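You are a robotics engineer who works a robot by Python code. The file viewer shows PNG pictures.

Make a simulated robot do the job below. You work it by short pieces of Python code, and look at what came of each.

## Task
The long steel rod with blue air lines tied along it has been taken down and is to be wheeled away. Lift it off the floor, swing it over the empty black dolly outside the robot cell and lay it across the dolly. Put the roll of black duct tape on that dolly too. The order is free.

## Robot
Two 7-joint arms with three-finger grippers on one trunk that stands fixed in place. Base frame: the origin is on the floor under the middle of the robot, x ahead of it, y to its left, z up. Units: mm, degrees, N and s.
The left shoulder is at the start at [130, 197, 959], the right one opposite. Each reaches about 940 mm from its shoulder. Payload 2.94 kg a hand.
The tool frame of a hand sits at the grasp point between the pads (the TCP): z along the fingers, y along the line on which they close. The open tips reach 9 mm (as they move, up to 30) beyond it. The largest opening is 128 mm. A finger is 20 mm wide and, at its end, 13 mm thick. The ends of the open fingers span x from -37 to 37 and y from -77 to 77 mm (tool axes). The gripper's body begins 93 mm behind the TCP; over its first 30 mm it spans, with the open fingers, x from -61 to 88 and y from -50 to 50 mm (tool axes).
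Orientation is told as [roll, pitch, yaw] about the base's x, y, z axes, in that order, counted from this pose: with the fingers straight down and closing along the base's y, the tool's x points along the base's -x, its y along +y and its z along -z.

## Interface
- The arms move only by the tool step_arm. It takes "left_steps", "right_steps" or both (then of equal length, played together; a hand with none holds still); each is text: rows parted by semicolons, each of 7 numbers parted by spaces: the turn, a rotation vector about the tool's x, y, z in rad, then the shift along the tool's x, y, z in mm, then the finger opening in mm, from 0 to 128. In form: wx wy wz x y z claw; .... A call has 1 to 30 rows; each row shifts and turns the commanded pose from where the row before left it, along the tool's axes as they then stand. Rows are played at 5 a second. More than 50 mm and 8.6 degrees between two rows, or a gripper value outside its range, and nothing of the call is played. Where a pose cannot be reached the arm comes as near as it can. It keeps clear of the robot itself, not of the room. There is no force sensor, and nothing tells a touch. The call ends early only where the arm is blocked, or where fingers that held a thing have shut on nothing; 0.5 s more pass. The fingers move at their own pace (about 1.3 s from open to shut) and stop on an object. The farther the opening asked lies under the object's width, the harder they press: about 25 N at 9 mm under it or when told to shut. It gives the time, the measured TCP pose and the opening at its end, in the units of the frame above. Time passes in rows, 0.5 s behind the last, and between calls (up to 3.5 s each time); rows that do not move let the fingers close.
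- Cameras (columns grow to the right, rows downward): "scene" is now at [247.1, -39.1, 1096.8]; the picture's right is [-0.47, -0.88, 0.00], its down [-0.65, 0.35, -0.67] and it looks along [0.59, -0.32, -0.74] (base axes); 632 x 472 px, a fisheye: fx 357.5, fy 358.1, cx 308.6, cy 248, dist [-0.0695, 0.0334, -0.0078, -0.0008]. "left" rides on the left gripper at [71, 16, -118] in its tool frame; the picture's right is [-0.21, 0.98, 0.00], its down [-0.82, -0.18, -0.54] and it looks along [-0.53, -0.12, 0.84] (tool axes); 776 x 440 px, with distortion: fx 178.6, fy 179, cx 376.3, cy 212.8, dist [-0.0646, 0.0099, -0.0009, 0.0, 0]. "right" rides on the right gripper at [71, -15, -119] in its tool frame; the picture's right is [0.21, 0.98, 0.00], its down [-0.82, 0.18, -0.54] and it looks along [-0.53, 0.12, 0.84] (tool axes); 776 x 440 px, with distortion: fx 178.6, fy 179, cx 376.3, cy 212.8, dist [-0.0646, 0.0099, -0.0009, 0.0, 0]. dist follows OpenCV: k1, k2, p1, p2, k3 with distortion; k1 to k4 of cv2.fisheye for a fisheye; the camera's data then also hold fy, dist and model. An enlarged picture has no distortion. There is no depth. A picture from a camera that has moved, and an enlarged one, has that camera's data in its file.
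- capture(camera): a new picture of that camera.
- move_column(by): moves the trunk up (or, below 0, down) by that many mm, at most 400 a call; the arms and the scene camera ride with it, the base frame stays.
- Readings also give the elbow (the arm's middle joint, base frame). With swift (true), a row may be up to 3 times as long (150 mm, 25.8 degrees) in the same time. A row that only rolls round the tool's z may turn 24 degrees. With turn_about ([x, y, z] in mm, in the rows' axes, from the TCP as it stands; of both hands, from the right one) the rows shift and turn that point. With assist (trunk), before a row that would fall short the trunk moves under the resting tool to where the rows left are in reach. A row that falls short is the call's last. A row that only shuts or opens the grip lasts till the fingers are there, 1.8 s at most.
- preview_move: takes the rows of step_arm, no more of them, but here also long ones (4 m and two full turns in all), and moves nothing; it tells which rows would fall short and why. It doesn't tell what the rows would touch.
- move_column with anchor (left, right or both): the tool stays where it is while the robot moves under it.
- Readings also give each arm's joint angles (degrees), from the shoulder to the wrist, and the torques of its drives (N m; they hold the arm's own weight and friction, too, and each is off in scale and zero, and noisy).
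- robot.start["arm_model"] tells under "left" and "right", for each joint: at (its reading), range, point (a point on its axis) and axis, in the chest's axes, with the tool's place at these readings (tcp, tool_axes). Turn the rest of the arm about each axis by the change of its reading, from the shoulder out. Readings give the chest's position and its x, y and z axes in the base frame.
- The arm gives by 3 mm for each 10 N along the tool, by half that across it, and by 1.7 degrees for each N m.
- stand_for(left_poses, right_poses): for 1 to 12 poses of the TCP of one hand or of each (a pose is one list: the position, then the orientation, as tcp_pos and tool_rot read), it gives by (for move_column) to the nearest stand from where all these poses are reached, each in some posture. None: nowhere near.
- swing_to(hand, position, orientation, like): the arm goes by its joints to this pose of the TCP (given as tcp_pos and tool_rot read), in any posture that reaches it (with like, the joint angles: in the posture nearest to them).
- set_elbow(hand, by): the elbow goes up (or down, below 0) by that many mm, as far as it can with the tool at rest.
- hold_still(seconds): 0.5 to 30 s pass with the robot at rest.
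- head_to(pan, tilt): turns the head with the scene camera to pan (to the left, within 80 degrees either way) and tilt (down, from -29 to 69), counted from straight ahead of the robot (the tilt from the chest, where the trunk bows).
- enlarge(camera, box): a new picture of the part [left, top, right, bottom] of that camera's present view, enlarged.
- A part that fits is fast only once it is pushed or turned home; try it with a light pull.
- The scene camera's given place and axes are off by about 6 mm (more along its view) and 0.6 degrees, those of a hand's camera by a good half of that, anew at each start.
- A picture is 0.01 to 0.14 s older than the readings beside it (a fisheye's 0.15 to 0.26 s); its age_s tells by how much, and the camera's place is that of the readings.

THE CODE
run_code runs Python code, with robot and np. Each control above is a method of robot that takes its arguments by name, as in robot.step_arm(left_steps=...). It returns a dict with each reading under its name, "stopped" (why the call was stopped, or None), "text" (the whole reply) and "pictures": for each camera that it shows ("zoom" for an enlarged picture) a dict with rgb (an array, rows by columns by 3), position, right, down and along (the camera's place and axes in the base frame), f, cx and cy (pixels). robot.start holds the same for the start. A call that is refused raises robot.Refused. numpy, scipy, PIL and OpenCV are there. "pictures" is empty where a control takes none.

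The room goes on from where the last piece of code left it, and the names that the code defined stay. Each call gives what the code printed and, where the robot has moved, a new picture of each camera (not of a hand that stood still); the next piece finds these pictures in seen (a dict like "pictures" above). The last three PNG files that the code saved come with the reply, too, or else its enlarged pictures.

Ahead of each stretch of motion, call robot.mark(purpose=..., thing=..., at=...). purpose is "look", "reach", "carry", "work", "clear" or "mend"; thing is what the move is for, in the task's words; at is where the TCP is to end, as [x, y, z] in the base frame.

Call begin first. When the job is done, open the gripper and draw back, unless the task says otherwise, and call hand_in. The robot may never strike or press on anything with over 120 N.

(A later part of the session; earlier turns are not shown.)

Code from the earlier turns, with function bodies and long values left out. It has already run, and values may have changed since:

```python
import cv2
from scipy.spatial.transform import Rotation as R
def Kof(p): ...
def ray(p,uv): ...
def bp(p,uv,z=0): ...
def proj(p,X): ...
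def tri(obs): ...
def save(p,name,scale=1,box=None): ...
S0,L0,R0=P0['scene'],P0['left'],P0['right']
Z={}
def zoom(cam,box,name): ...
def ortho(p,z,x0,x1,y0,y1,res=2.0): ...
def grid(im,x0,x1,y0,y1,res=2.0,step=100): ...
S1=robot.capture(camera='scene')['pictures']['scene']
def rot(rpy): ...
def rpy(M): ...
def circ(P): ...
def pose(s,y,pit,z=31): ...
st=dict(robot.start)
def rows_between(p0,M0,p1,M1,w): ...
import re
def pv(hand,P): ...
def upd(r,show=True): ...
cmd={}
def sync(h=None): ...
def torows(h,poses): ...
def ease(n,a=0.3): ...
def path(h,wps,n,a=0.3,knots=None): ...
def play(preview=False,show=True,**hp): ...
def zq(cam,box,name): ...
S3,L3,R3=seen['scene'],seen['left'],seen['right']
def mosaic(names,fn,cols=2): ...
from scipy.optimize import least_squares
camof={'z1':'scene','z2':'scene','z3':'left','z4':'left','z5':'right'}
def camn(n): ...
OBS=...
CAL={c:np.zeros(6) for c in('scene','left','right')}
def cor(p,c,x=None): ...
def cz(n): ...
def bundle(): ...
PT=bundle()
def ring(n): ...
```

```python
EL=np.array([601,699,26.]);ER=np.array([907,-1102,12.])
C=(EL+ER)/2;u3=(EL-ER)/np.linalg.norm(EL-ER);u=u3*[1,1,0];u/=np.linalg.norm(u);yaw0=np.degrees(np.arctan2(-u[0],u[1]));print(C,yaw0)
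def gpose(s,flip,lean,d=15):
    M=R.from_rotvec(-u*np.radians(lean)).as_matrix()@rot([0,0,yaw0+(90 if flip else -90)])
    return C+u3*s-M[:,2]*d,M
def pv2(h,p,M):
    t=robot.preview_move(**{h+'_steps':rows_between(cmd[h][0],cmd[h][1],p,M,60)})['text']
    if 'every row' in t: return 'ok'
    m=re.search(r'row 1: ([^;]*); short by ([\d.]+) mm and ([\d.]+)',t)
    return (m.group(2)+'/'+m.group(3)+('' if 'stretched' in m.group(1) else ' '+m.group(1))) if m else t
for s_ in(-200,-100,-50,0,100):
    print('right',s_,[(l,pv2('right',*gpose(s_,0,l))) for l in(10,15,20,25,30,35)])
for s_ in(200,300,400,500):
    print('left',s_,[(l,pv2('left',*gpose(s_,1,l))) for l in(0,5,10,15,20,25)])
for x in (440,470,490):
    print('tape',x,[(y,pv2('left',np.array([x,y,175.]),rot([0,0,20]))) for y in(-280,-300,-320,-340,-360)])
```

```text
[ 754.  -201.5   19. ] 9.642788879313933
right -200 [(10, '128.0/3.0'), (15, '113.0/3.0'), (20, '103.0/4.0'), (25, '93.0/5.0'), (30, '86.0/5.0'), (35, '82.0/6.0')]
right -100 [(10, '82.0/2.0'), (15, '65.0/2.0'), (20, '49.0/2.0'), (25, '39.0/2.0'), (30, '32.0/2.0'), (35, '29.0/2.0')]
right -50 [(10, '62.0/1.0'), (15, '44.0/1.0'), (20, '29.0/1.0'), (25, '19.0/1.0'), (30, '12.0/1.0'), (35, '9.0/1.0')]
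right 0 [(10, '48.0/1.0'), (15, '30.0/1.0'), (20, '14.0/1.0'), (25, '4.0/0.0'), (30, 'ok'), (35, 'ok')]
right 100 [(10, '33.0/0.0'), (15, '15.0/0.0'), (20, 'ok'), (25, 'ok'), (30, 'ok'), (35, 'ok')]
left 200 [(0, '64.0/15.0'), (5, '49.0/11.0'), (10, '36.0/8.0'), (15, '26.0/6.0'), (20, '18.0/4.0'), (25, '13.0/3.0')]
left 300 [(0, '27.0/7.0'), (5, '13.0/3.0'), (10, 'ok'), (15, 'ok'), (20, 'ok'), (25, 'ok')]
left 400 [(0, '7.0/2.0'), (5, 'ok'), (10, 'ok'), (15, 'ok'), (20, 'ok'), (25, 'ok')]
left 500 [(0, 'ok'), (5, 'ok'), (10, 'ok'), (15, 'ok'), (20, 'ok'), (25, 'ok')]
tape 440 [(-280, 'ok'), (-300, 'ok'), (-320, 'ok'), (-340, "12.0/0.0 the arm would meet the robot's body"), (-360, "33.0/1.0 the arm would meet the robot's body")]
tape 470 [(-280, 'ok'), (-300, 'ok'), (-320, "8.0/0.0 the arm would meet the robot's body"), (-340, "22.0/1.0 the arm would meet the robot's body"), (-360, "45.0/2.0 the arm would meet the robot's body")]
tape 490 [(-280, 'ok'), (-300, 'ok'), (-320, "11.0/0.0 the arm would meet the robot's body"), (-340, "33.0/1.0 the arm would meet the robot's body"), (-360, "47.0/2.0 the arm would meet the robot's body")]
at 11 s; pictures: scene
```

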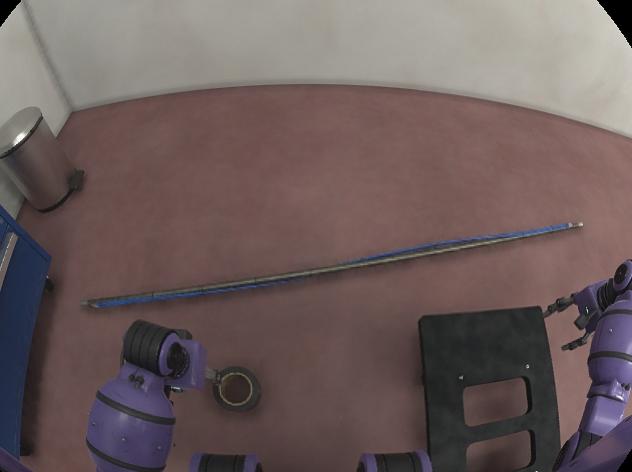

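```python
sync()
G=[396.7,217.0,42]
pl=path('left',[(G,[0,0,0],60)],9)
cmd_bak=[x for x in cmd['left']]
cmd['left']=[np.array(G),rot([0,0,0]),0]
p2=path('left',[([410,195,130],[0,0,0],0),([465,-20,225],[0,0,10],0),([456,-305,215],[0,0,20],0)],18)
cmd['left']=cmd_bak
t=play(preview=True,left=pl+p2+[(np.array([456,-305,176.]),rot([0,0,20]),0)])
if 'short' not in t:
    robot.mark(purpose="reach",thing="roll of black duct tape",at=G)
    r=play(left=pl)
```

```text
left max step [50.5  1.8]
every row is in reach
left max step [23.3  0. ]
time: 13.5
left_tcp_pos: [395.1, 218.8, 40.6]
left_tool_rot: [0.2, -0.4, 0.5]
left_gripper_width: 63.9
left_joint angles: [29.4, 14.1, -1.8, 87.4, 8.3, -67.6, 10.9]
left_joint torques: [1.35, 1.72, 0.82, 6.84, 0.37, -0.11, -0.12]
left_elbow: [96.4, 268.3, 431.2]
right_tcp_pos: [449.7, -591.9, 263.7]
right_tool_rot: [0.0, 0.0, -81.1]
right_gripper_width: 80.1
right_joint angles: [36.8, 34.9, 46.6, 85.8, 29.1, -98.3, 49.1]
right_joint torques: [2.05, 16.69, 5.01, 6.57, 0.17, 0.02, 0.08]
right_elbow: [172.5, -399.4, 478.8]
left joints allow a turn about the tool's z of: [280.0, -40.0]
trunk travel left (down, up): [0.0, 547.0]
chest position: [152.6, 0.3, 803.7]
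chest axes: [[0.6749, 0.0001, -0.7379], [0.0, 1.0, 0.0001], [0.7379, -0.0001, 0.6749]]
head pan, tilt: [0.0, 60.0]
at 14 s; pictures: scene, left
```

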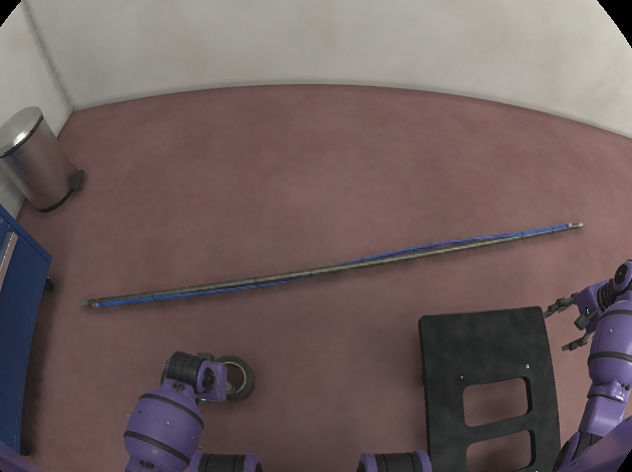

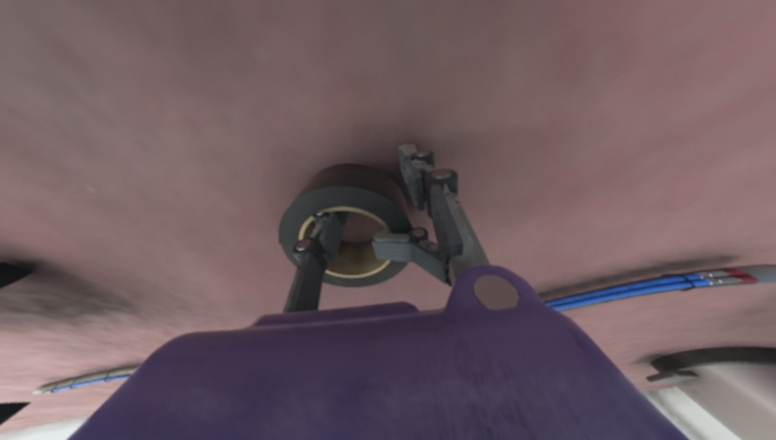

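```python
zoom('left',[260,120,500,310],'L4tape');zoom('scene',[150,325,280,425],'S4tape')
for n in('L4tape','S4tape'):
    uv=ring(n);o=[]
    for h in(40,49,56):
        P=bp(cz(n),uv,h);c,r_,e=circ(P);o.append((c,round(r_,1),round(e.std(),1)))
    print(n,o)
```

```text
L4tape [(array([432.4, 184.2]), np.float64(43.2), np.float64(0.8)), (array([424.2, 187.9]), np.float64(40.0), np.float64(0.8)), (array([417.8, 190.8]), np.float64(37.5), np.float64(0.7))]
S4tape [(array([423.9, 190.4]), np.float64(39.8), np.float64(0.8)), (array([422.6, 188.4]), np.float64(39.4), np.float64(0.7)), (array([421.6, 186.8]), np.float64(39.1), np.float64(0.7))]
at 14 s; pictures: L4tape.png, S4tape.png
```

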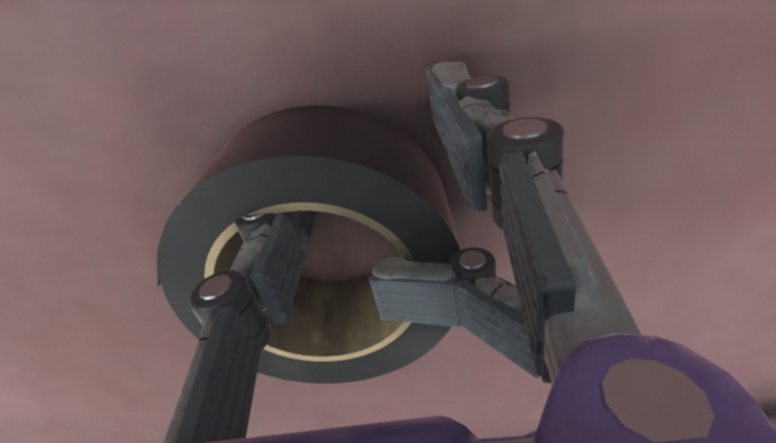

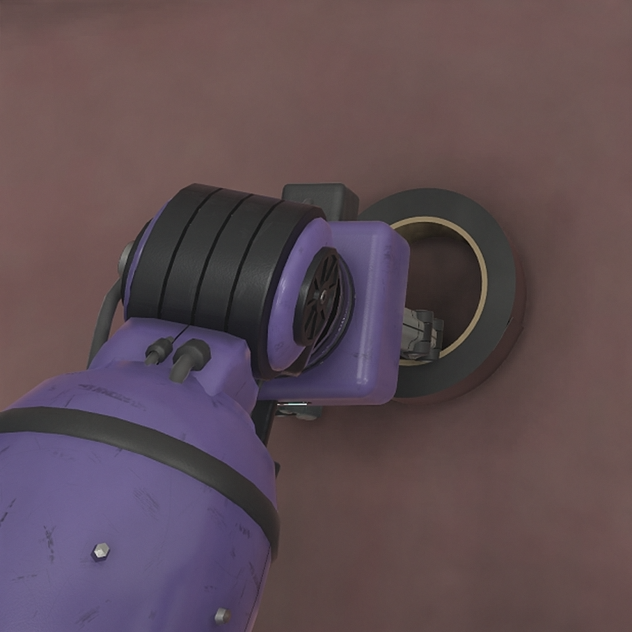

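```python
for p,M,w in pl: print(p,rpy(M),w)
print(cmd_bak[0],rpy(cmd_bak[1]),cmd_bak[2])
c0=cmd['left'];cmd['left']=cmd_bak;print(torows('left',pl)[0]);cmd['left']=c0
q=cz('L4tape');print('folded tip',bp(q,[[378,295],[470,262]],58))
print('knees',bp(cor(S3,'scene'),[[192,455],[260,455],[362,453],[430,453]],380))
print(tri([(cor(S3,'scene'),[425,451]),(cor(S1,'scene'),[311,448])]))
```

```text
[398.2 219.6 199.2] [ 0.1  0.2 -0.2] 60.0
[398.1 219.3 181.5] [ 0.1  0.2 -0.2] 60.0
[397.8 218.9 158.7] [ 0.1  0.1 -0.1] 60.0
[397.6 218.5 135.4] [ 0.1  0.1 -0.1] 60.0
[397.4 218.2 112.2] [ 0.   0.1 -0.1] 60.0
[397.2 217.8  88.9] [ 0.   0.1 -0.1] 60.0
[396.9 217.4  66.1] [ 0.  0. -0.] 60.0
[396.8 217.1  48.5] [ 0.  0. -0.] 60.0
[396.7 217.   42. ] [ 0.  0. -0.] 60.0
[398.3 219.7 205.8] [ 0.1  0.2 -0.2] 60.0
0.00007 -0.00014 -0.00014 0.04 -0.12 6.64 60.0; 0.00019 -0.00038 -0.00038 0.11 -0.32 17.62 60.0; 0.00024 -0.00049 -0.00049 0.15 -0.41 22.84 60.0; 0.00025 -0.00050 -0.00050 0.17 -0.41 23.27 60.0; 0.00025 -0.00050 -0.00050 0.18 -0.41 23.27 60.0; 0.00025 -0.00050 -0.00050 0.19 -0.40 23.27 60.0; 0.00024 -0.00049 -0.00049 0.20 -0.39 22.82 60.0; 0.00019 -0.00037 -0.00037 0.16 -0.29 17.54 60.0; 0.00007 -0.00014 -0.00014 0.06 -0.11 6.52 60.0
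folded tip [[421.6 213.8  58. ]
 [412.9 247.3  58. ]]
knees [[ 248.4  169.6  380. ]
 [ 258.5   68.   380. ]
 [ 260.1  -76.7  380. ]
 [ 248.  -179.2  380. ]]
(array([ 230.1, -178.2,  328.4]), [np.float64(20.444553773359658), np.float64(20.444553773359583)])
at 14 s; pictures: none, as the robot has not moved
```

```python
robot.mark(purpose="mend",thing="roll of black duct tape",at=[423.5,234,95])
pl=path('left',[([410,230,58],[0,0,0],60),([423.5,234,95],[0,0,0],60)],8)
r=play(left=pl)
zoom('left',[260,110,500,300],'L5tape');zoom('scene',[150,325,280,425],'S5tape')
for n in('L5tape','S5tape'):
    uv=ring(n);P=bp(cz(n),uv,49);c,r_,e=circ(P);print(n,c,round(r_,1),round(e.std(),1))
```

```text
left max step [10.4  0. ]
time: 15.4
left_tcp_pos: [422.0, 235.9, 93.5]
left_tool_rot: [0.1, -0.2, 0.4]
left_gripper_width: 60.3
left_joint angles: [29.9, 16.8, 0.2, 96.0, 11.3, -77.1, 10.4]
left_joint torques: [3.25, 4.37, 2.44, 7.98, -0.04, -0.14, -0.06]
left_elbow: [104.7, 282.2, 436.5]
right_tcp_pos: [449.7, -591.9, 263.7]
right_tool_rot: [0.0, 0.0, -81.1]
right_gripper_width: 80.1
right_joint angles: [36.8, 34.9, 46.6, 85.8, 29.1, -98.3, 49.1]
right_joint torques: [2.19, 16.75, 4.74, 6.61, 0.1, 0.05, 0.06]
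right_elbow: [172.5, -399.4, 478.8]
left joints allow a turn about the tool's z of: [270.0, -40.0]
trunk travel left (down, up): [0.0, 547.0]
chest position: [152.8, 0.4, 803.6]
chest axes: [[0.6748, 0.0, -0.738], [0.0, 1.0, 0.0], [0.738, 0.0, 0.6748]]
head pan, tilt: [0.0, 60.0]
L5tape [432.4 216.8] 39.5 0.7
S5tape [432.4 215.7] 39.4 0.7
at 15 s; pictures: scene, left, L5tape.png, S5tape.png
```

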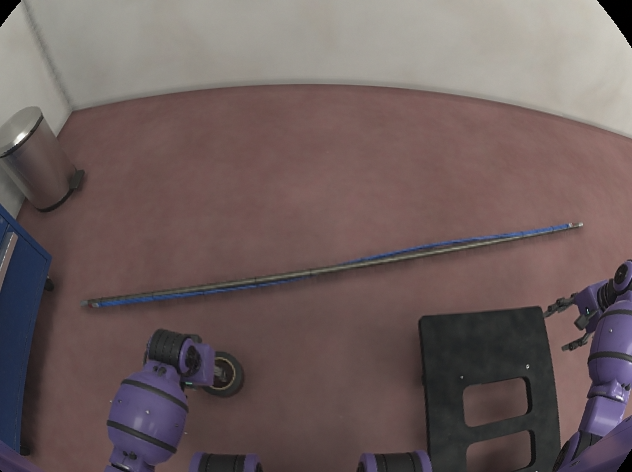

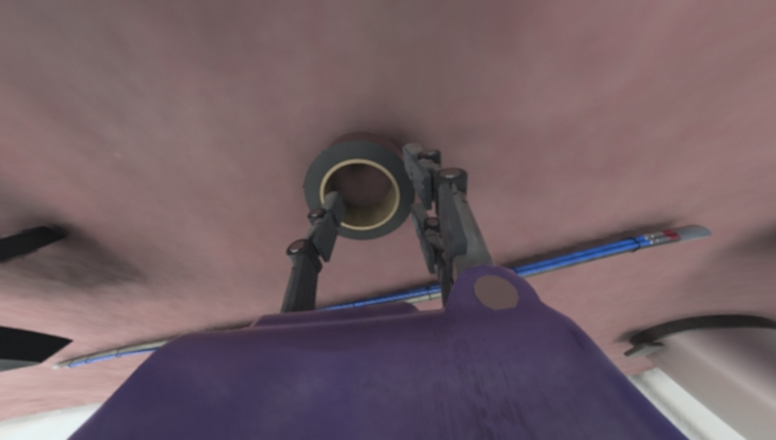

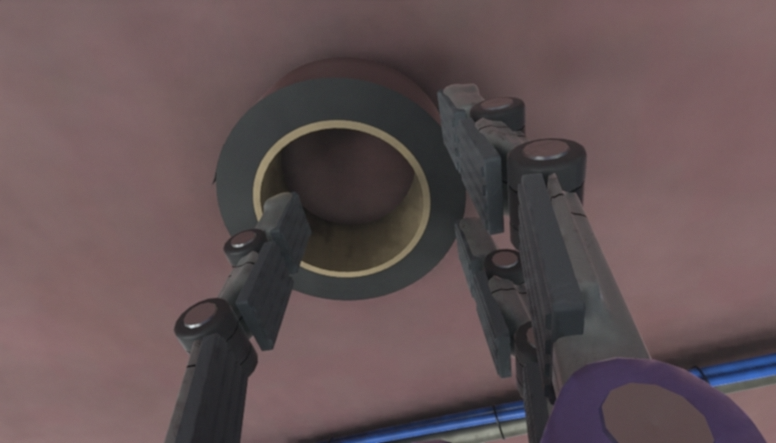

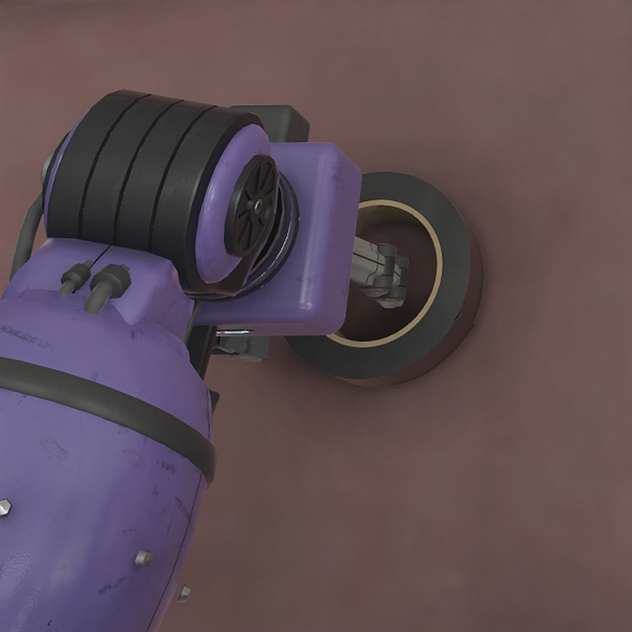

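```python
sync()
G=[432.4,262,42]
robot.mark(purpose="reach",thing="roll of black duct tape",at=G)
pl=path('left',[([431.5,259.5,86],[0,0,0],60),(G,[0,0,0],60)],8)
r=play(left=pl)
zoom('left',[230,120,470,310],'L6tape')
for n in('L6tape',):
    uv=ring(n);P=bp(cz(n),uv,49);c,r_,e=circ(P);print(n,c,round(r_,1),round(e.std(),1))
```

```text
left max step [12.5  0.2]
time: 17.4
left_tcp_pos: [433.4, 261.5, 42.5]
left_tool_rot: [0.1, 0.2, 0.0]
left_gripper_width: 60.3
left_joint angles: [34.2, 18.3, 1.2, 82.3, 13.9, -68.7, 6.6]
left_joint torques: [3.32, 5.01, 2.69, 7.83, -0.17, -0.16, -0.03]
left_elbow: [134.4, 289.7, 434.0]
right_tcp_pos: [449.7, -591.9, 263.7]
right_tool_rot: [0.0, 0.0, -81.1]
right_gripper_width: 80.1
right_joint angles: [36.8, 34.9, 46.6, 85.8, 29.1, -98.3, 49.1]
right_joint torques: [2.19, 16.57, 5.1, 6.63, 0.15, 0.08, 0.12]
right_elbow: [172.5, -399.4, 478.8]
left joints allow a turn about the tool's z of: [270.0, -50.0]
trunk travel left (down, up): [0.0, 547.0]
chest position: [152.8, 0.4, 803.6]
chest axes: [[0.6748, 0.0, -0.738], [0.0, 1.0, 0.0], [0.738, 0.0, 0.6748]]
head pan, tilt: [0.0, 60.0]
L6tape [434.1 213.7] 40.2 0.8
at 17 s; pictures: scene, left, L6tape.png
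```

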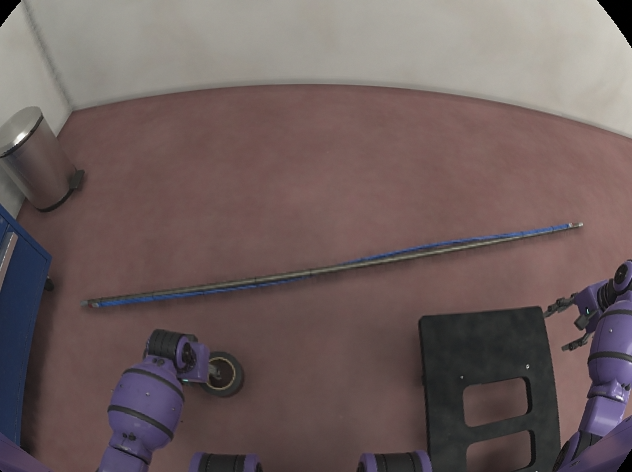

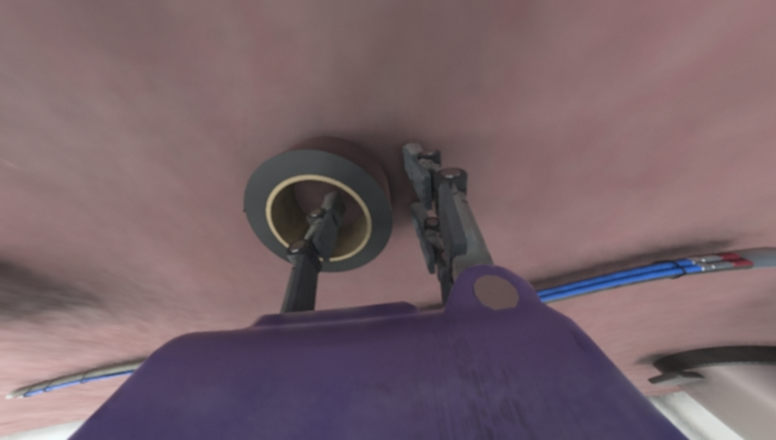

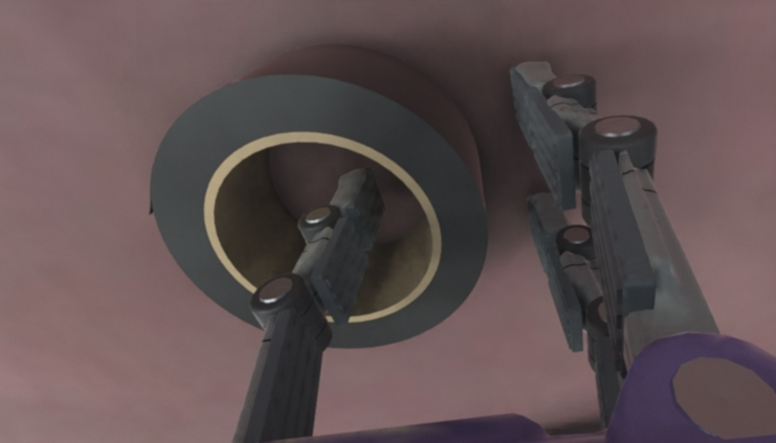

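```python
def grip(**hw):
    return play(show=False,**{h:[(cmd[h][0],cmd[h][1],w)] for h,w in hw.items()})
def brief(r=None):
    for h in('left','right'):
        print(h,st[h+'_tcp_pos'],st[h+'_tool_rot'],'w',st[h+'_gripper_width'],'| err',np.array(st[h+'_tcp_pos'])-cmd[h][0],np.degrees(R.from_matrix(rot(st[h+'_tool_rot'])@cmd[h][1].T).as_rotvec()))
        print('   q',st[h+'_joint angles'],'tau',st[h+'_joint torques'],'elbow',st[h+'_elbow'])
    print('chest',st['chest position'],'t',st['time'])
r=grip(left=0);brief()
T=[456,-305,200]
pl=path('left',[([437,240,125],[0,0,0],0),([468,0,222],[0,0,9],0),([462,-230,228],[0,0,18],0),(T,[0,0,20],0)],22)
t=play(preview=True,left=pl+[(np.array([456,-305,176.]),rot([0,0,20]),0)])
if 'short' not in t and 12<st['left_gripper_width']<24:
    robot.mark(purpose="carry",thing="roll of black duct tape onto the dolly",at=[456,-305,179])
    r=play(left=pl,show=False);brief()
    zoom('left',[230,110,500,320],'L7tape');zoom('scene',[370,270,570,450],'S7tape')
```

```text
left [433.3, 261.4, 42.5] [-0.3, 0.2, 0.0] w 16.9 | err [ 0.9 -0.6  0.5] [-0.3  0.2  0. ]
   q [34.1, 18.4, 1.4, 82.3, 14.3, -68.6, 6.4] tau [3.78, 5.35, 2.91, 7.57, 0.01, -0.15, -0.13] elbow [134.4, 289.7, 434.0]
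right [449.7, -592.0, 263.7] [0.0, 0.0, -81.1] w 80.1 | err [ 0.  -0.1  0. ] [0. 0. 0.]
   q [36.8, 34.9, 46.6, 85.8, 29.1, -98.3, 49.1] tau [2.09, 16.68, 4.91, 6.62, 0.15, 0.04, 0.08] elbow [172.5, -399.4, 478.8]
chest [152.8, 0.4, 803.6] t 18.8
left max step [43.9  1.5]
every row is in reach
left [454.9, -306.7, 201.6] [0.0, 0.5, 19.7] w 16.9 | err [-1.1 -1.7  1.6] [-0.2  0.5 -0.3]
   q [78.8, -16.1, -44.0, 49.9, 7.5, -84.2, 85.5] tau [15.58, -13.15, 1.15, 9.71, 0.01, -0.05, -0.09] elbow [314.6, -4.6, 502.3]
right [449.7, -592.0, 263.6] [0.0, 0.0, -81.1] w 80.1 | err [ 0.  -0.1 -0.1] [0. 0. 0.]
   q [36.8, 34.9, 46.7, 85.9, 29.1, -98.4, 49.1] tau [2.44, 17.06, 4.84, 6.17, 0.16, 0.05, 0.08] elbow [174.3, -400.9, 480.4]
chest [152.9, 0.3, 803.3] t 23.7
at 24 s; pictures: scene, left, L7tape.png, S7tape.png
```

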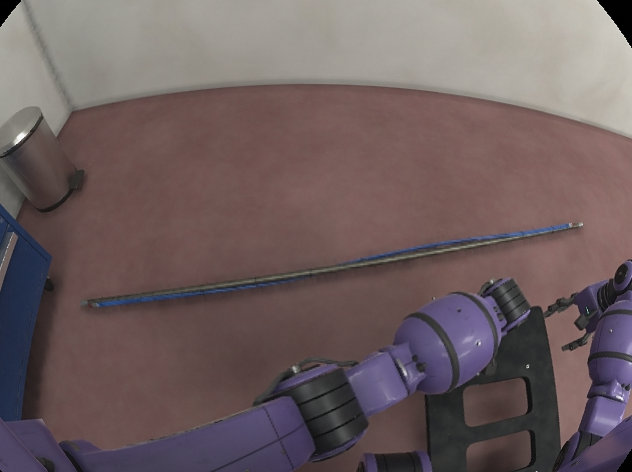

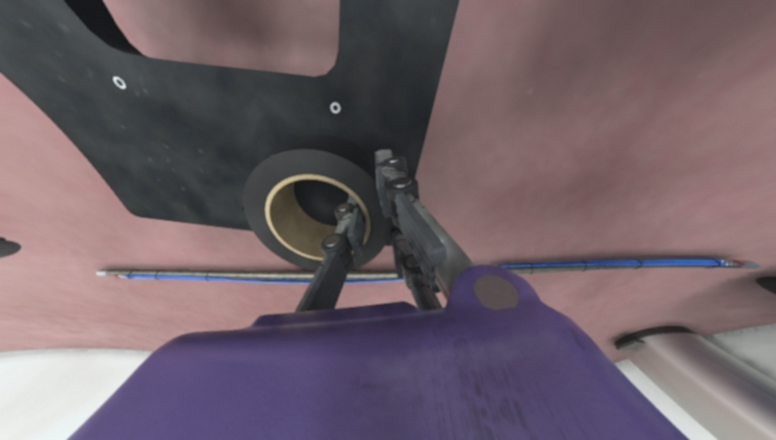

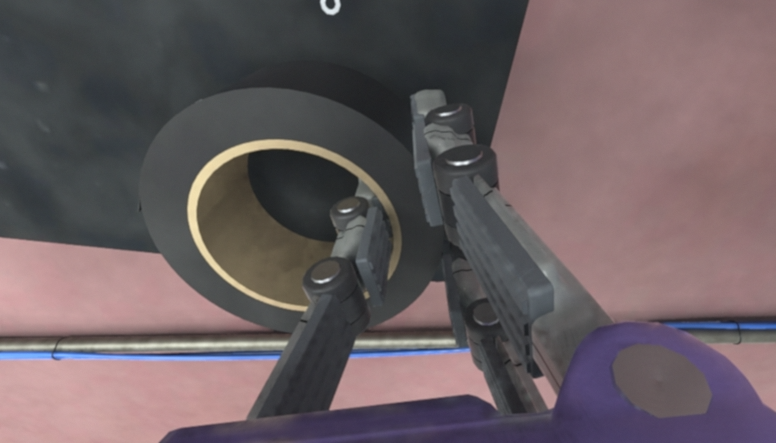

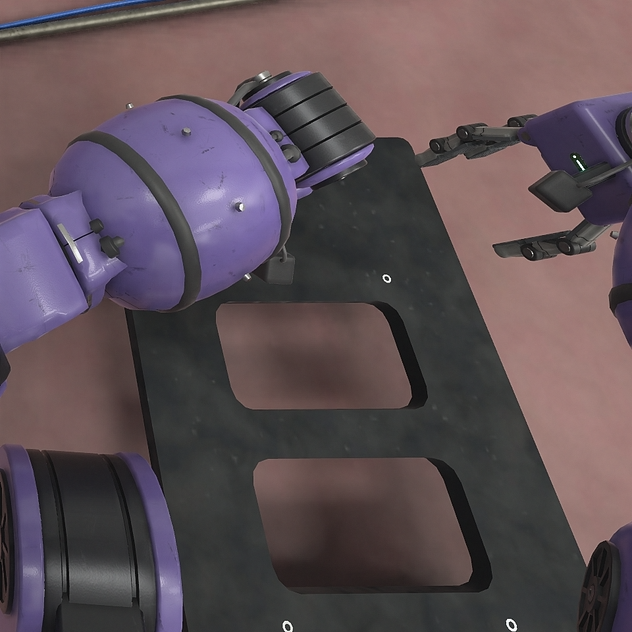

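```python
def addbolt(cam,k,name,half=14):
    base=cor(seen[cam],cam) if cam in seen else cor(robot.capture(camera=cam)['pictures'][cam],cam)
    uv=proj(base,PT[k])[0];h=40
    p=zq(cam,[int(uv[0]-h),int(uv[1]-h*.6),int(uv[0]+h),int(uv[1]+h*.6)],name)
    g=p['rgb'].min(2).astype(float);c=proj(cor(p,cam),PT[k])[0]
    yy,xx=np.mgrid[:g.shape[0],:g.shape[1]];m=(np.hypot(xx-c[0],yy-c[1])<70);m&=g>0.75*g[m].max()
    pts=np.c_[xx[m],yy[m]].astype(np.float32);e=cv2.fitEllipse(cv2.convexHull(pts))
    print(k,c,e[0]);OBS[k].append((name,*e[0]))
addbolt('left','B1','L7b1');addbolt('left','B2','L7b2')
zq('left',[690,235,776,290],'L7end');zq('left',[70,245,170,300],'L7rend');zq('left',[490,230,660,300],'L7mid');zq('left',[190,245,320,310],'L7mid2')
PT=bundle()
uv=ring('L7tape')
for h in(204,208,212):
    P=bp(cz('L7tape'),uv,h);c,r_,e=circ(P);P=P[np.linalg.norm(P[:,:2]-[470,-350],axis=1)<50];c,r_,e=circ(P);print(h,c,r_,e.std())
mosaic(['L7end','L7rend','L7mid','L7mid2'],'m1.png')
```

```text
B1 [396.  232.5] (380.66485595703125, 235.779296875)
B2 [376.8 220.2] (361.4810485839844, 224.4956512451172)
scene [-0.21, 0.74, -4.49, -0.4, 0.3, 0.24]
left [1.02, -0.61, -2.09, -0.07, -0.03, -0.24]
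right [-0.41, 0.28, 1.9, 0.01, 0.1, 0.14]
B1 [ 391.5 -351.2  137.8] [0.9 0.9 2.3]
B2 [ 391.3 -548.4  137.9] [0.8 0.8 2.3]
B3 [ 108.3 -351.5  137.9] [1.1 1.  2.3]
B4 [ 107.4 -549.   137.9] [1.6 1.4 2.3]
capU [596.4 652.   36.8] [2.9 4.2 4.5]
capL [593.8 652.2  29. ] [2.9 4.2 4.6]
endL [600.2 697.5  28.8] [3.1 4.7 4.7]
capN [  891.4 -1023.2    27.5] [4.8 8.1 5.3]
endR [  903.7 -1095.     17.2] [5.2 9.  5.6]
rms 0.2983816382179668
204 [ 473.8 -351.7] 40.96601258972856 0.805450258695175
208 [ 470.7 -350.5] 39.58013071426411 0.7782018436175969
212 [ 467.6 -349.2] 38.1942488387905 0.7509534285400543
at 24 s; pictures: m1.png
```

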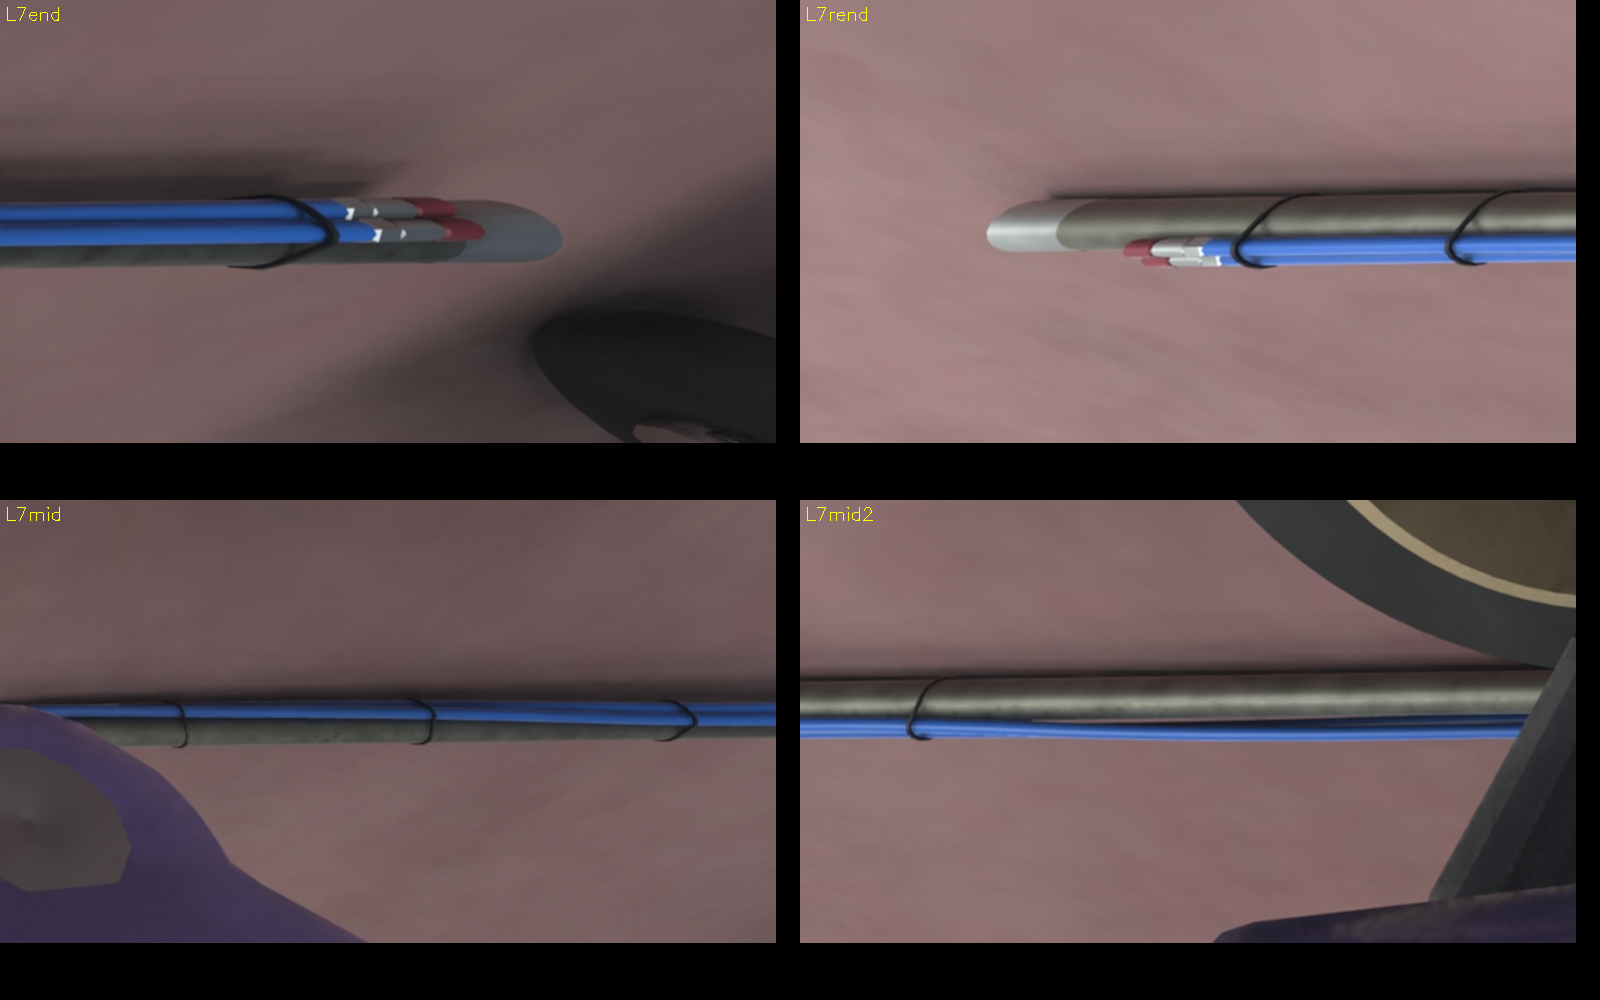

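```python
pl=path('left',[([456,-305,177.3],[0,0,20],0)],5)
r=play(left=pl,show=False);brief()
robot.mark(purpose="clear",thing="roll of black duct tape",at=[462,-285,260])
r=grip(left=56);brief()
zoom('left',[230,60,500,320],'L8tape')
uv=ring('L8tape')
for h in(184,186,188):
    P=bp(cz('L8tape'),uv,h);P=P[np.linalg.norm(P[:,:2]-[470,-350],axis=1)<50];c,r_,e=circ(P);print(h,c,r_,e.std())
```

```text
left [454.8, -307.0, 179.5] [0.1, 0.5, 19.7] w 16.9 | err [-1.2 -2.   2.2] [-0.1  0.5 -0.3]
   q [79.6, -17.2, -43.6, 43.8, 7.4, -79.4, 85.0] tau [15.68, -13.36, 1.04, 9.51, 0.01, -0.04, -0.05] elbow [318.7, -10.3, 507.3]
right [449.7, -592.0, 263.6] [0.0, 0.0, -81.1] w 80.1 | err [ 0.  -0.1 -0.1] [0. 0. 0.]
   q [36.8, 34.9, 46.7, 85.9, 29.1, -98.4, 49.1] tau [1.99, 16.71, 5.09, 6.63, 0.14, 0.02, 0.11] elbow [173.3, -399.6, 479.9]
chest [152.9, 0.3, 803.3] t 25.0
left [454.8, -307.1, 179.6] [0.0, 0.5, 19.7] w 55.8 | err [-1.2 -2.1  2.3] [-0.2  0.5 -0.3]
   q [79.6, -17.2, -43.6, 43.8, 7.4, -79.4, 85.0] tau [14.98, -12.71, 1.0, 8.54, -0.01, -0.09, -0.1] elbow [318.7, -10.3, 507.3]
right [449.7, -591.9, 263.7] [0.0, 0.0, -81.1] w 80.1 | err [0. 0. 0.] [0. 0. 0.]
   q [36.8, 34.9, 46.7, 85.9, 29.1, -98.4, 49.1] tau [2.17, 16.63, 4.8, 6.53, 0.11, 0.04, 0.1] elbow [173.3, -399.6, 479.9]
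chest [152.8, 0.4, 803.3] t 26.0
184 [ 470.6 -348.6] 39.46438527325511 0.7683012489875733
186 [ 469.  -347.9] 38.78183197776828 0.7550131527509826
188 [ 467.5 -347.3] 38.09927868227576 0.741725056514435
at 26 s; pictures: scene, left, L8tape.png
```

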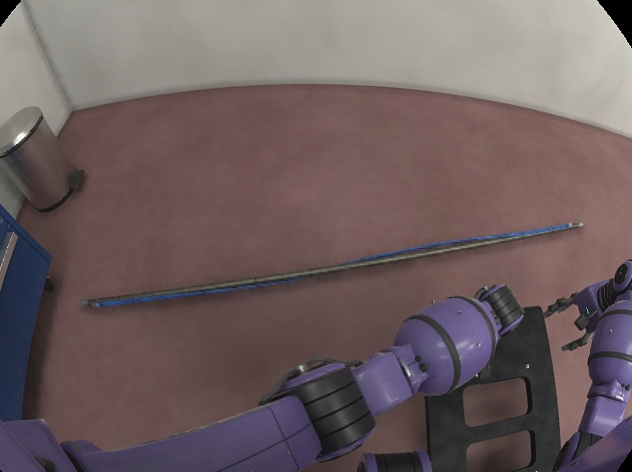

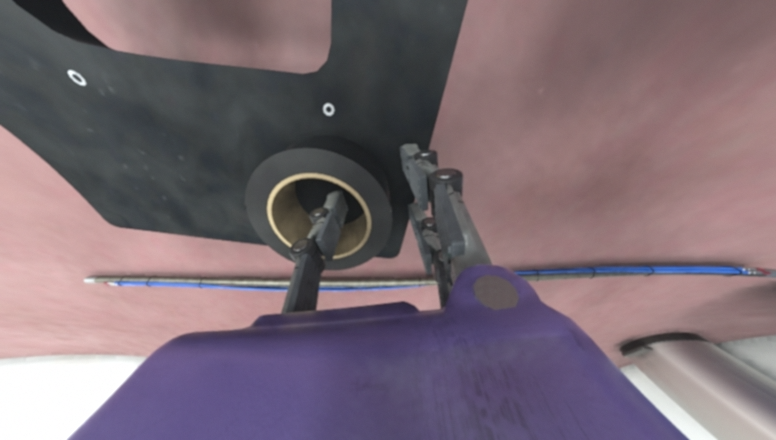

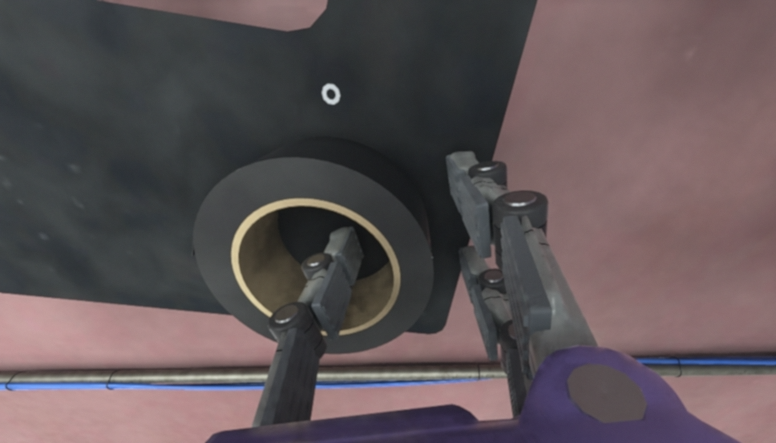

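```python
sync('left')
EL=np.array([602,701,24.]);ER=np.array([908,-1102,11.])
C=(EL+ER)/2;u3=(EL-ER)/np.linalg.norm(EL-ER);HL=np.linalg.norm(EL-ER)/2
yaw0=np.degrees(np.arctan2(-u3[0],u3[1]));el0=np.degrees(np.arcsin(u3[2]))
def RF(yaw,el,roll=0): return R.from_euler('ZXY',[yaw,el,roll],degrees=True).as_matrix()   # rod frame, y along the rod
def local(s,flip,lean,d,side=0,off=0):
    M=R.from_euler('y',-lean,degrees=True).as_matrix()@R.from_euler('x',side,degrees=True).as_matrix()@rot([0,0,90 if flip else -90])
    return np.array([off,s,0])-M[:,2]*d,M
def at(K,g,back=0):
    c,A=K;M=A@g[1];return c+A@g[0]-M[:,2]*back,M
def piv(yaw,el):
    A=RF(yaw,el);return ER+A[:,1]*HL,A
K0=piv(yaw0,el0);K1=piv(18.5,9)
gR=local(-255,0,15,10,side=-9)
print('K1 right',at(K1,gR)[0],rpy(at(K1,gR)[1]))
for flip in(1,0):
  gL=local(450,flip,5,14)
  for xf,yf in((350,0),(340,-4),(320,-8)):
    K2=(np.array([600,-290,250.]),RF(12,0));K3=(np.array([xf,-450,240.]),RF(yf,0));K4=(np.array([xf,-450,145.]),RF(yf,0))
    L=[(cmd['left'][0]+[0,0,70],cmd['left'][1],56),(*at(K0,gL,90),60),(*at(K0,gL),60),(*at(K1,gL),0),(*at(K1,gL),0)]+[(*at(K,gL),0) for K in(K2,K3,K4)]
    Rr=[tuple(cmd['right'])]*3+[(*at(K1,gR,80),70),(*at(K1,gR),70)]+[(*at(K,gR),0) for K in(K2,K3,K4)]
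    print(flip,xf,yf,play(preview=True,show=False,left=L,right=Rr))
print(at(K0,gL)[0],at(K1,gL)[0])
```

```text
K1 right [ 698.9 -485.1  123.8] [ 14.8   0.3 -73.8]
1 350 0 left hand would fall short: row 8 (row 8: the arm would meet the robot's body; short by 47.0 mm and 0.0 degrees; the last pose is in reach with the trunk moved by 100.0 mm; with assist the robot looks for a place from which the rows are in reach)
1 340 -4 every row is in reach
1 320 -8 every row is in reach
0 350 0 every row is in reach
0 340 -4 every row is in reach
0 320 -8 every row is in reach
[678.5 242.8  34.6] [479.9 173.5 238.2]
at 26 s; pictures: scene
```

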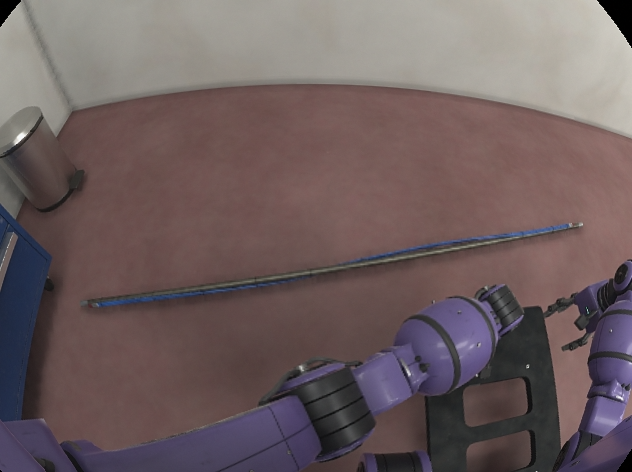

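```python
def test(gL,gR,K1,xf,yf,roll):
    K2=(np.array([600,-290,250.]),RF(12,0));K3=(np.array([xf,-450,240.]),RF(yf,0,roll));K4=(np.array([xf,-450,143.]),RF(yf,0,roll))
    L=[(cmd['left'][0]+[0,0,70],cmd['left'][1],56),(*at(K0,gL,90),60),(*at(K0,gL),60),(*at(K1,gL),0),(*at(K1,gL),0)]+[(*at(K,gL),0) for K in(K2,K3,K4)]
    Rr=[tuple(cmd['right'])]*3+[(*at(K1,gR,80),70),(*at(K1,gR),70)]+[(*at(K,gR),0) for K in(K2,K3,K4)]
    return play(preview=True,show=False,left=L,right=Rr)[:130]
for flip in(0,1):
 for roll in(0,5,10):
  for xf in(350,330,310,290):
    print(flip,roll,xf,test(local(450,flip,5,14),gR,K1,xf,0,roll))
for K in((18.5,7),(17,7),(16,6),(17,9)):
    print(K,test(local(450,0,5,14),gR,piv(*K),350,-3,5))
print(test(local(450,0,2,10),gR,K1,350,-3,5))
```

```text
0 0 350 every row is in reach
0 0 330 every row is in reach
0 0 310 every row is in reach
0 0 290 left hand would fall short: row 7, 8 (row 7: the arm would meet the robot's body; short by 30.0 mm and 1.0 degrees; the last pose 
0 5 350 every row is in reach
0 5 330 every row is in reach
0 5 310 every row is in reach
0 5 290 every row is in reach
0 10 350 every row is in reach
0 10 330 every row is in reach
0 10 310 every row is in reach
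0 10 290 every row is in reach
1 0 350 left hand would fall short: row 8 (row 8: the arm would meet the robot's body; short by 59.0 mm and 0.0 degrees; the last pose is 
1 0 330 left hand would fall short: row 7, 8 (row 7: the arm would meet the robot's body; short by 7.0 mm and 0.0 degrees; the last pose i
1 0 310 left hand would fall short: row 7, 8 (row 7: the arm would meet the robot's body; short by 28.0 mm and 1.0 degrees; the last pose 
1 0 290 left hand would fall short: row 7, 8 (row 7: the arm would meet the robot's body; short by 52.0 mm and 2.0 degrees; no clear postu
1 5 350 every row is in reach
1 5 330 left hand would fall short: row 8 (row 8: the arm would meet the robot's body; short by 36.0 mm and 0.0 degrees; the last pose is 
1 5 310 left hand would fall short: row 7, 8 (row 7: the arm would meet the robot's body; short by 8.0 mm and 0.0 degrees; the last pose i
1 5 290 left hand would fall short: row 7, 8 (row 7: the arm would meet the robot's body; short by 33.0 mm and 2.0 degrees; the last pose 
1 10 350 every row is in reach
1 10 330 every row is in reach
1 10 310 left hand would fall short: row 8 (row 8: the arm would meet the robot's body; short by 24.0 mm and 0.0 degrees; the last pose is 
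1 10 290 left hand would fall short: row 7, 8 (row 7: the arm would meet the robot's body; short by 8.0 mm and 0.0 degrees; the last pose i
(18.5, 7) every row is in reach
(17, 7) right hand would fall short: row 5 (row 5: the arm is stretched; short by 9.0 mm and 0.0 degrees; another posture of the arm reach
(16, 6) right hand would fall short: row 5 (row 5: the arm is stretched; short by 21.0 mm and 0.0 degrees; another posture of the arm reac
(17, 9) every row is in reach
every row is in reach
at 26 s; pictures: scene
```

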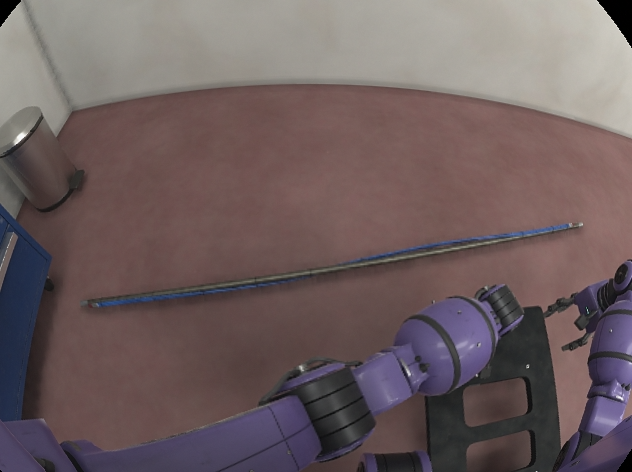

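```python
gL=local(450,0,6,14,off=-3)
p0,M0=cmd['left'][:2]
pg,Mg=at(K0,gL,60)
pa=path('left',[(p0+[0,2,58],M0,56),(p0+[14,45,85],[0,0,13],58),([640,185,190],R.from_rotvec(-u*np.radians(5)).as_matrix()@rot([0,0,-70]),70),(pg,Mg,70)],28,a=0.25,knots=[0,.13,.21,.82,1])
t=play(preview=True,left=pa)
print(np.array([p for p,_,_ in pa[:9]]))
if 'short' not in t:
    robot.mark(purpose="reach",thing="steel rod with blue air lines",at=[float(v) for v in at(K0,gL)[0]])
    r=play(left=pa,show=False);brief()
    zoom('left',[230,0,530,300],'L9');zoom('scene',[400,280,570,430],'S9')
```

```text
left max step [40.1  5.9]
every row is in reach
[[ 454.8 -307.1  182.2]
 [ 454.8 -307.1  189.4]
 [ 454.8 -306.9  200.6]
 [ 454.8 -306.5  214.6]
 [ 454.8 -305.7  230.1]
 [ 456.5 -299.5  246.9]
 [ 465.5 -271.8  263. ]
 [ 475.  -244.2  264.4]
 [ 485.4 -214.2  263.4]]
left [667.2, 243.2, 97.0] [6.1, 0.1, -80.3] w 69.9 | err [-2.   2.4  2.7] [-0.3 -0.2  0.1]
   q [73.6, 44.4, -50.2, 59.1, 48.8, -54.1, -47.4] tau [16.21, 11.64, 6.71, 3.94, -0.21, 0.2, -0.04] elbow [388.1, 356.3, 522.5]
right [449.7, -591.9, 263.6] [0.0, 0.0, -81.1] w 80.1 | err [ 0.   0.  -0.1] [0. 0. 0.]
   q [36.8, 34.9, 46.7, 85.9, 29.1, -98.4, 49.1] tau [1.86, 16.78, 5.22, 6.69, 0.18, 0.04, 0.08] elbow [173.3, -399.6, 479.9]
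chest [152.8, 0.4, 803.4] t 31.9
at 32 s; pictures: scene, left, L9.png, S9.png
```

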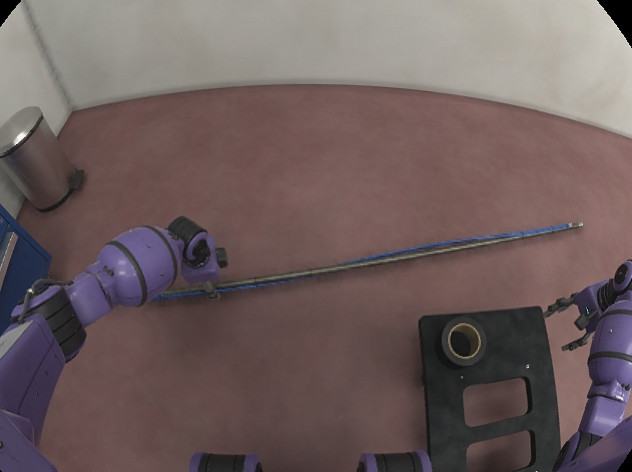

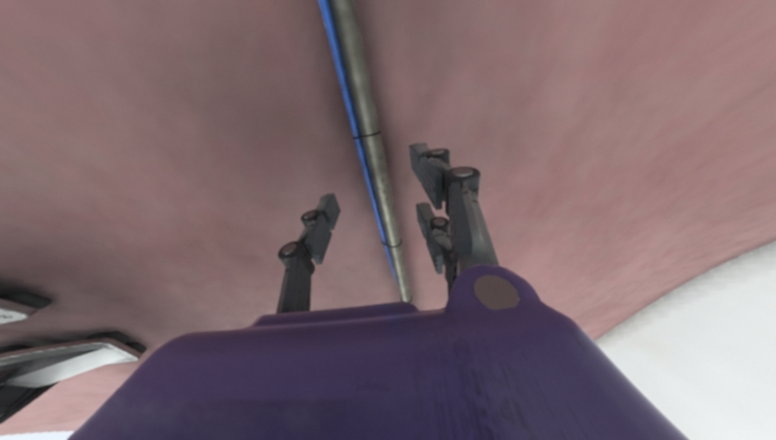

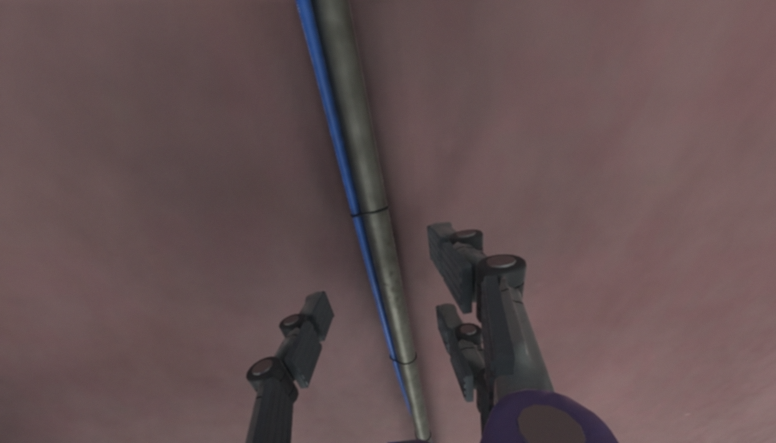

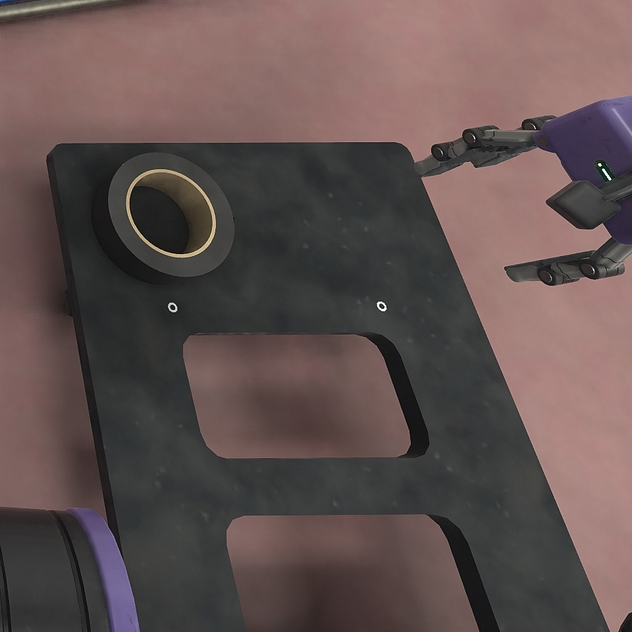

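```python
zoom('left',[310,110,440,190],'L9b')
def inrod(K,P): return (np.array(P)-K[0])@K[1]
q=cz('L9')
for z in(15,20,25):
    print(z,inrod(K0,bp(q,[[350,211],[358,210],[387,207],[298,2],[314,2],[350,2],[396,360],[415,358]],z))[:,:2].T)
    print('  side',inrod(K0,bp(cz('L3mid'),[[575,237],[560,160],[367,277],[345,213]],z))[:,:2].T)
```

```text
15 [[-18.3 -12.1  10.3 -16.4  -8.   11.  -11.4   9.9]
 [498.1 497.5 494.5 604.1 602.7 599.3 338.6 335.1]]
  side [[ 31.2 -14.5  22.8 -17.7]
 [428.7 436.7 338.7 346. ]]
20 [[-18.  -12.    9.8 -16.2  -8.   10.6 -11.3   9.4]
 [498.8 498.1 495.3 602.2 600.7 597.5 343.2 339.8]]
  side [[ 25.1 -19.9  16.9 -23. ]
 [429.9 437.8 341.4 348.6]]
25 [[-17.8 -11.9   9.4 -16.   -8.   10.1 -11.2   9. ]
 [499.5 498.8 496.  600.2 598.8 595.6 347.8 344.5]]
  side [[ 19.  -25.3  10.9 -28.3]
 [431.2 438.9 344.  351.1]]
at 32 s; pictures: L9b.png
```

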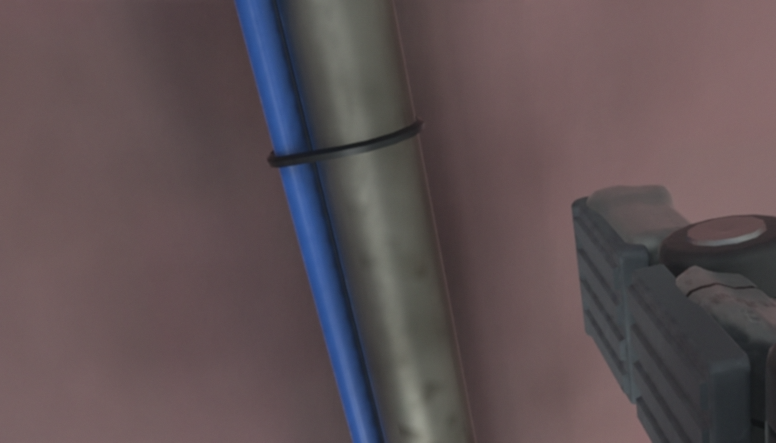

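```python
sync('left')
gL=local(450,0,6,15,off=-4)
pg,Mg=at(K0,gL)
pa=path('left',[(pg,Mg,70)],7)
t=play(preview=True,left=pa)
if 'short' not in t:
    r=play(left=pa,show=False);brief()
    zoom('left',[250,90,510,300],'L10')
    print(inrod(K0,st['left_tcp_pos']))
```

```text
left max step [11.3  0.1]
every row is in reach
left [675.7, 241.8, 35.7] [6.3, 0.5, -80.2] w 69.9 | err [ 1.5 -0.3  0.1] [ 0.1 -0.3  0.2]
   q [78.3, 32.4, -49.8, 32.6, 52.7, -43.8, -60.7] tau [17.57, 9.73, 3.97, 2.73, -0.13, 0.04, -0.06] elbow [411.5, 276.8, 506.7]
right [449.7, -591.9, 263.7] [0.0, 0.0, -81.1] w 80.1 | err [0. 0. 0.] [0. 0. 0.]
   q [36.8, 34.9, 46.7, 85.9, 29.1, -98.4, 49.1] tau [1.92, 16.84, 4.77, 6.42, 0.2, 0.06, 0.05] elbow [173.3, -399.6, 479.9]
chest [152.7, 0.4, 803.4] t 33.7
[ -4.2 449.5  15. ]
at 34 s; pictures: scene, left, L10.png
```

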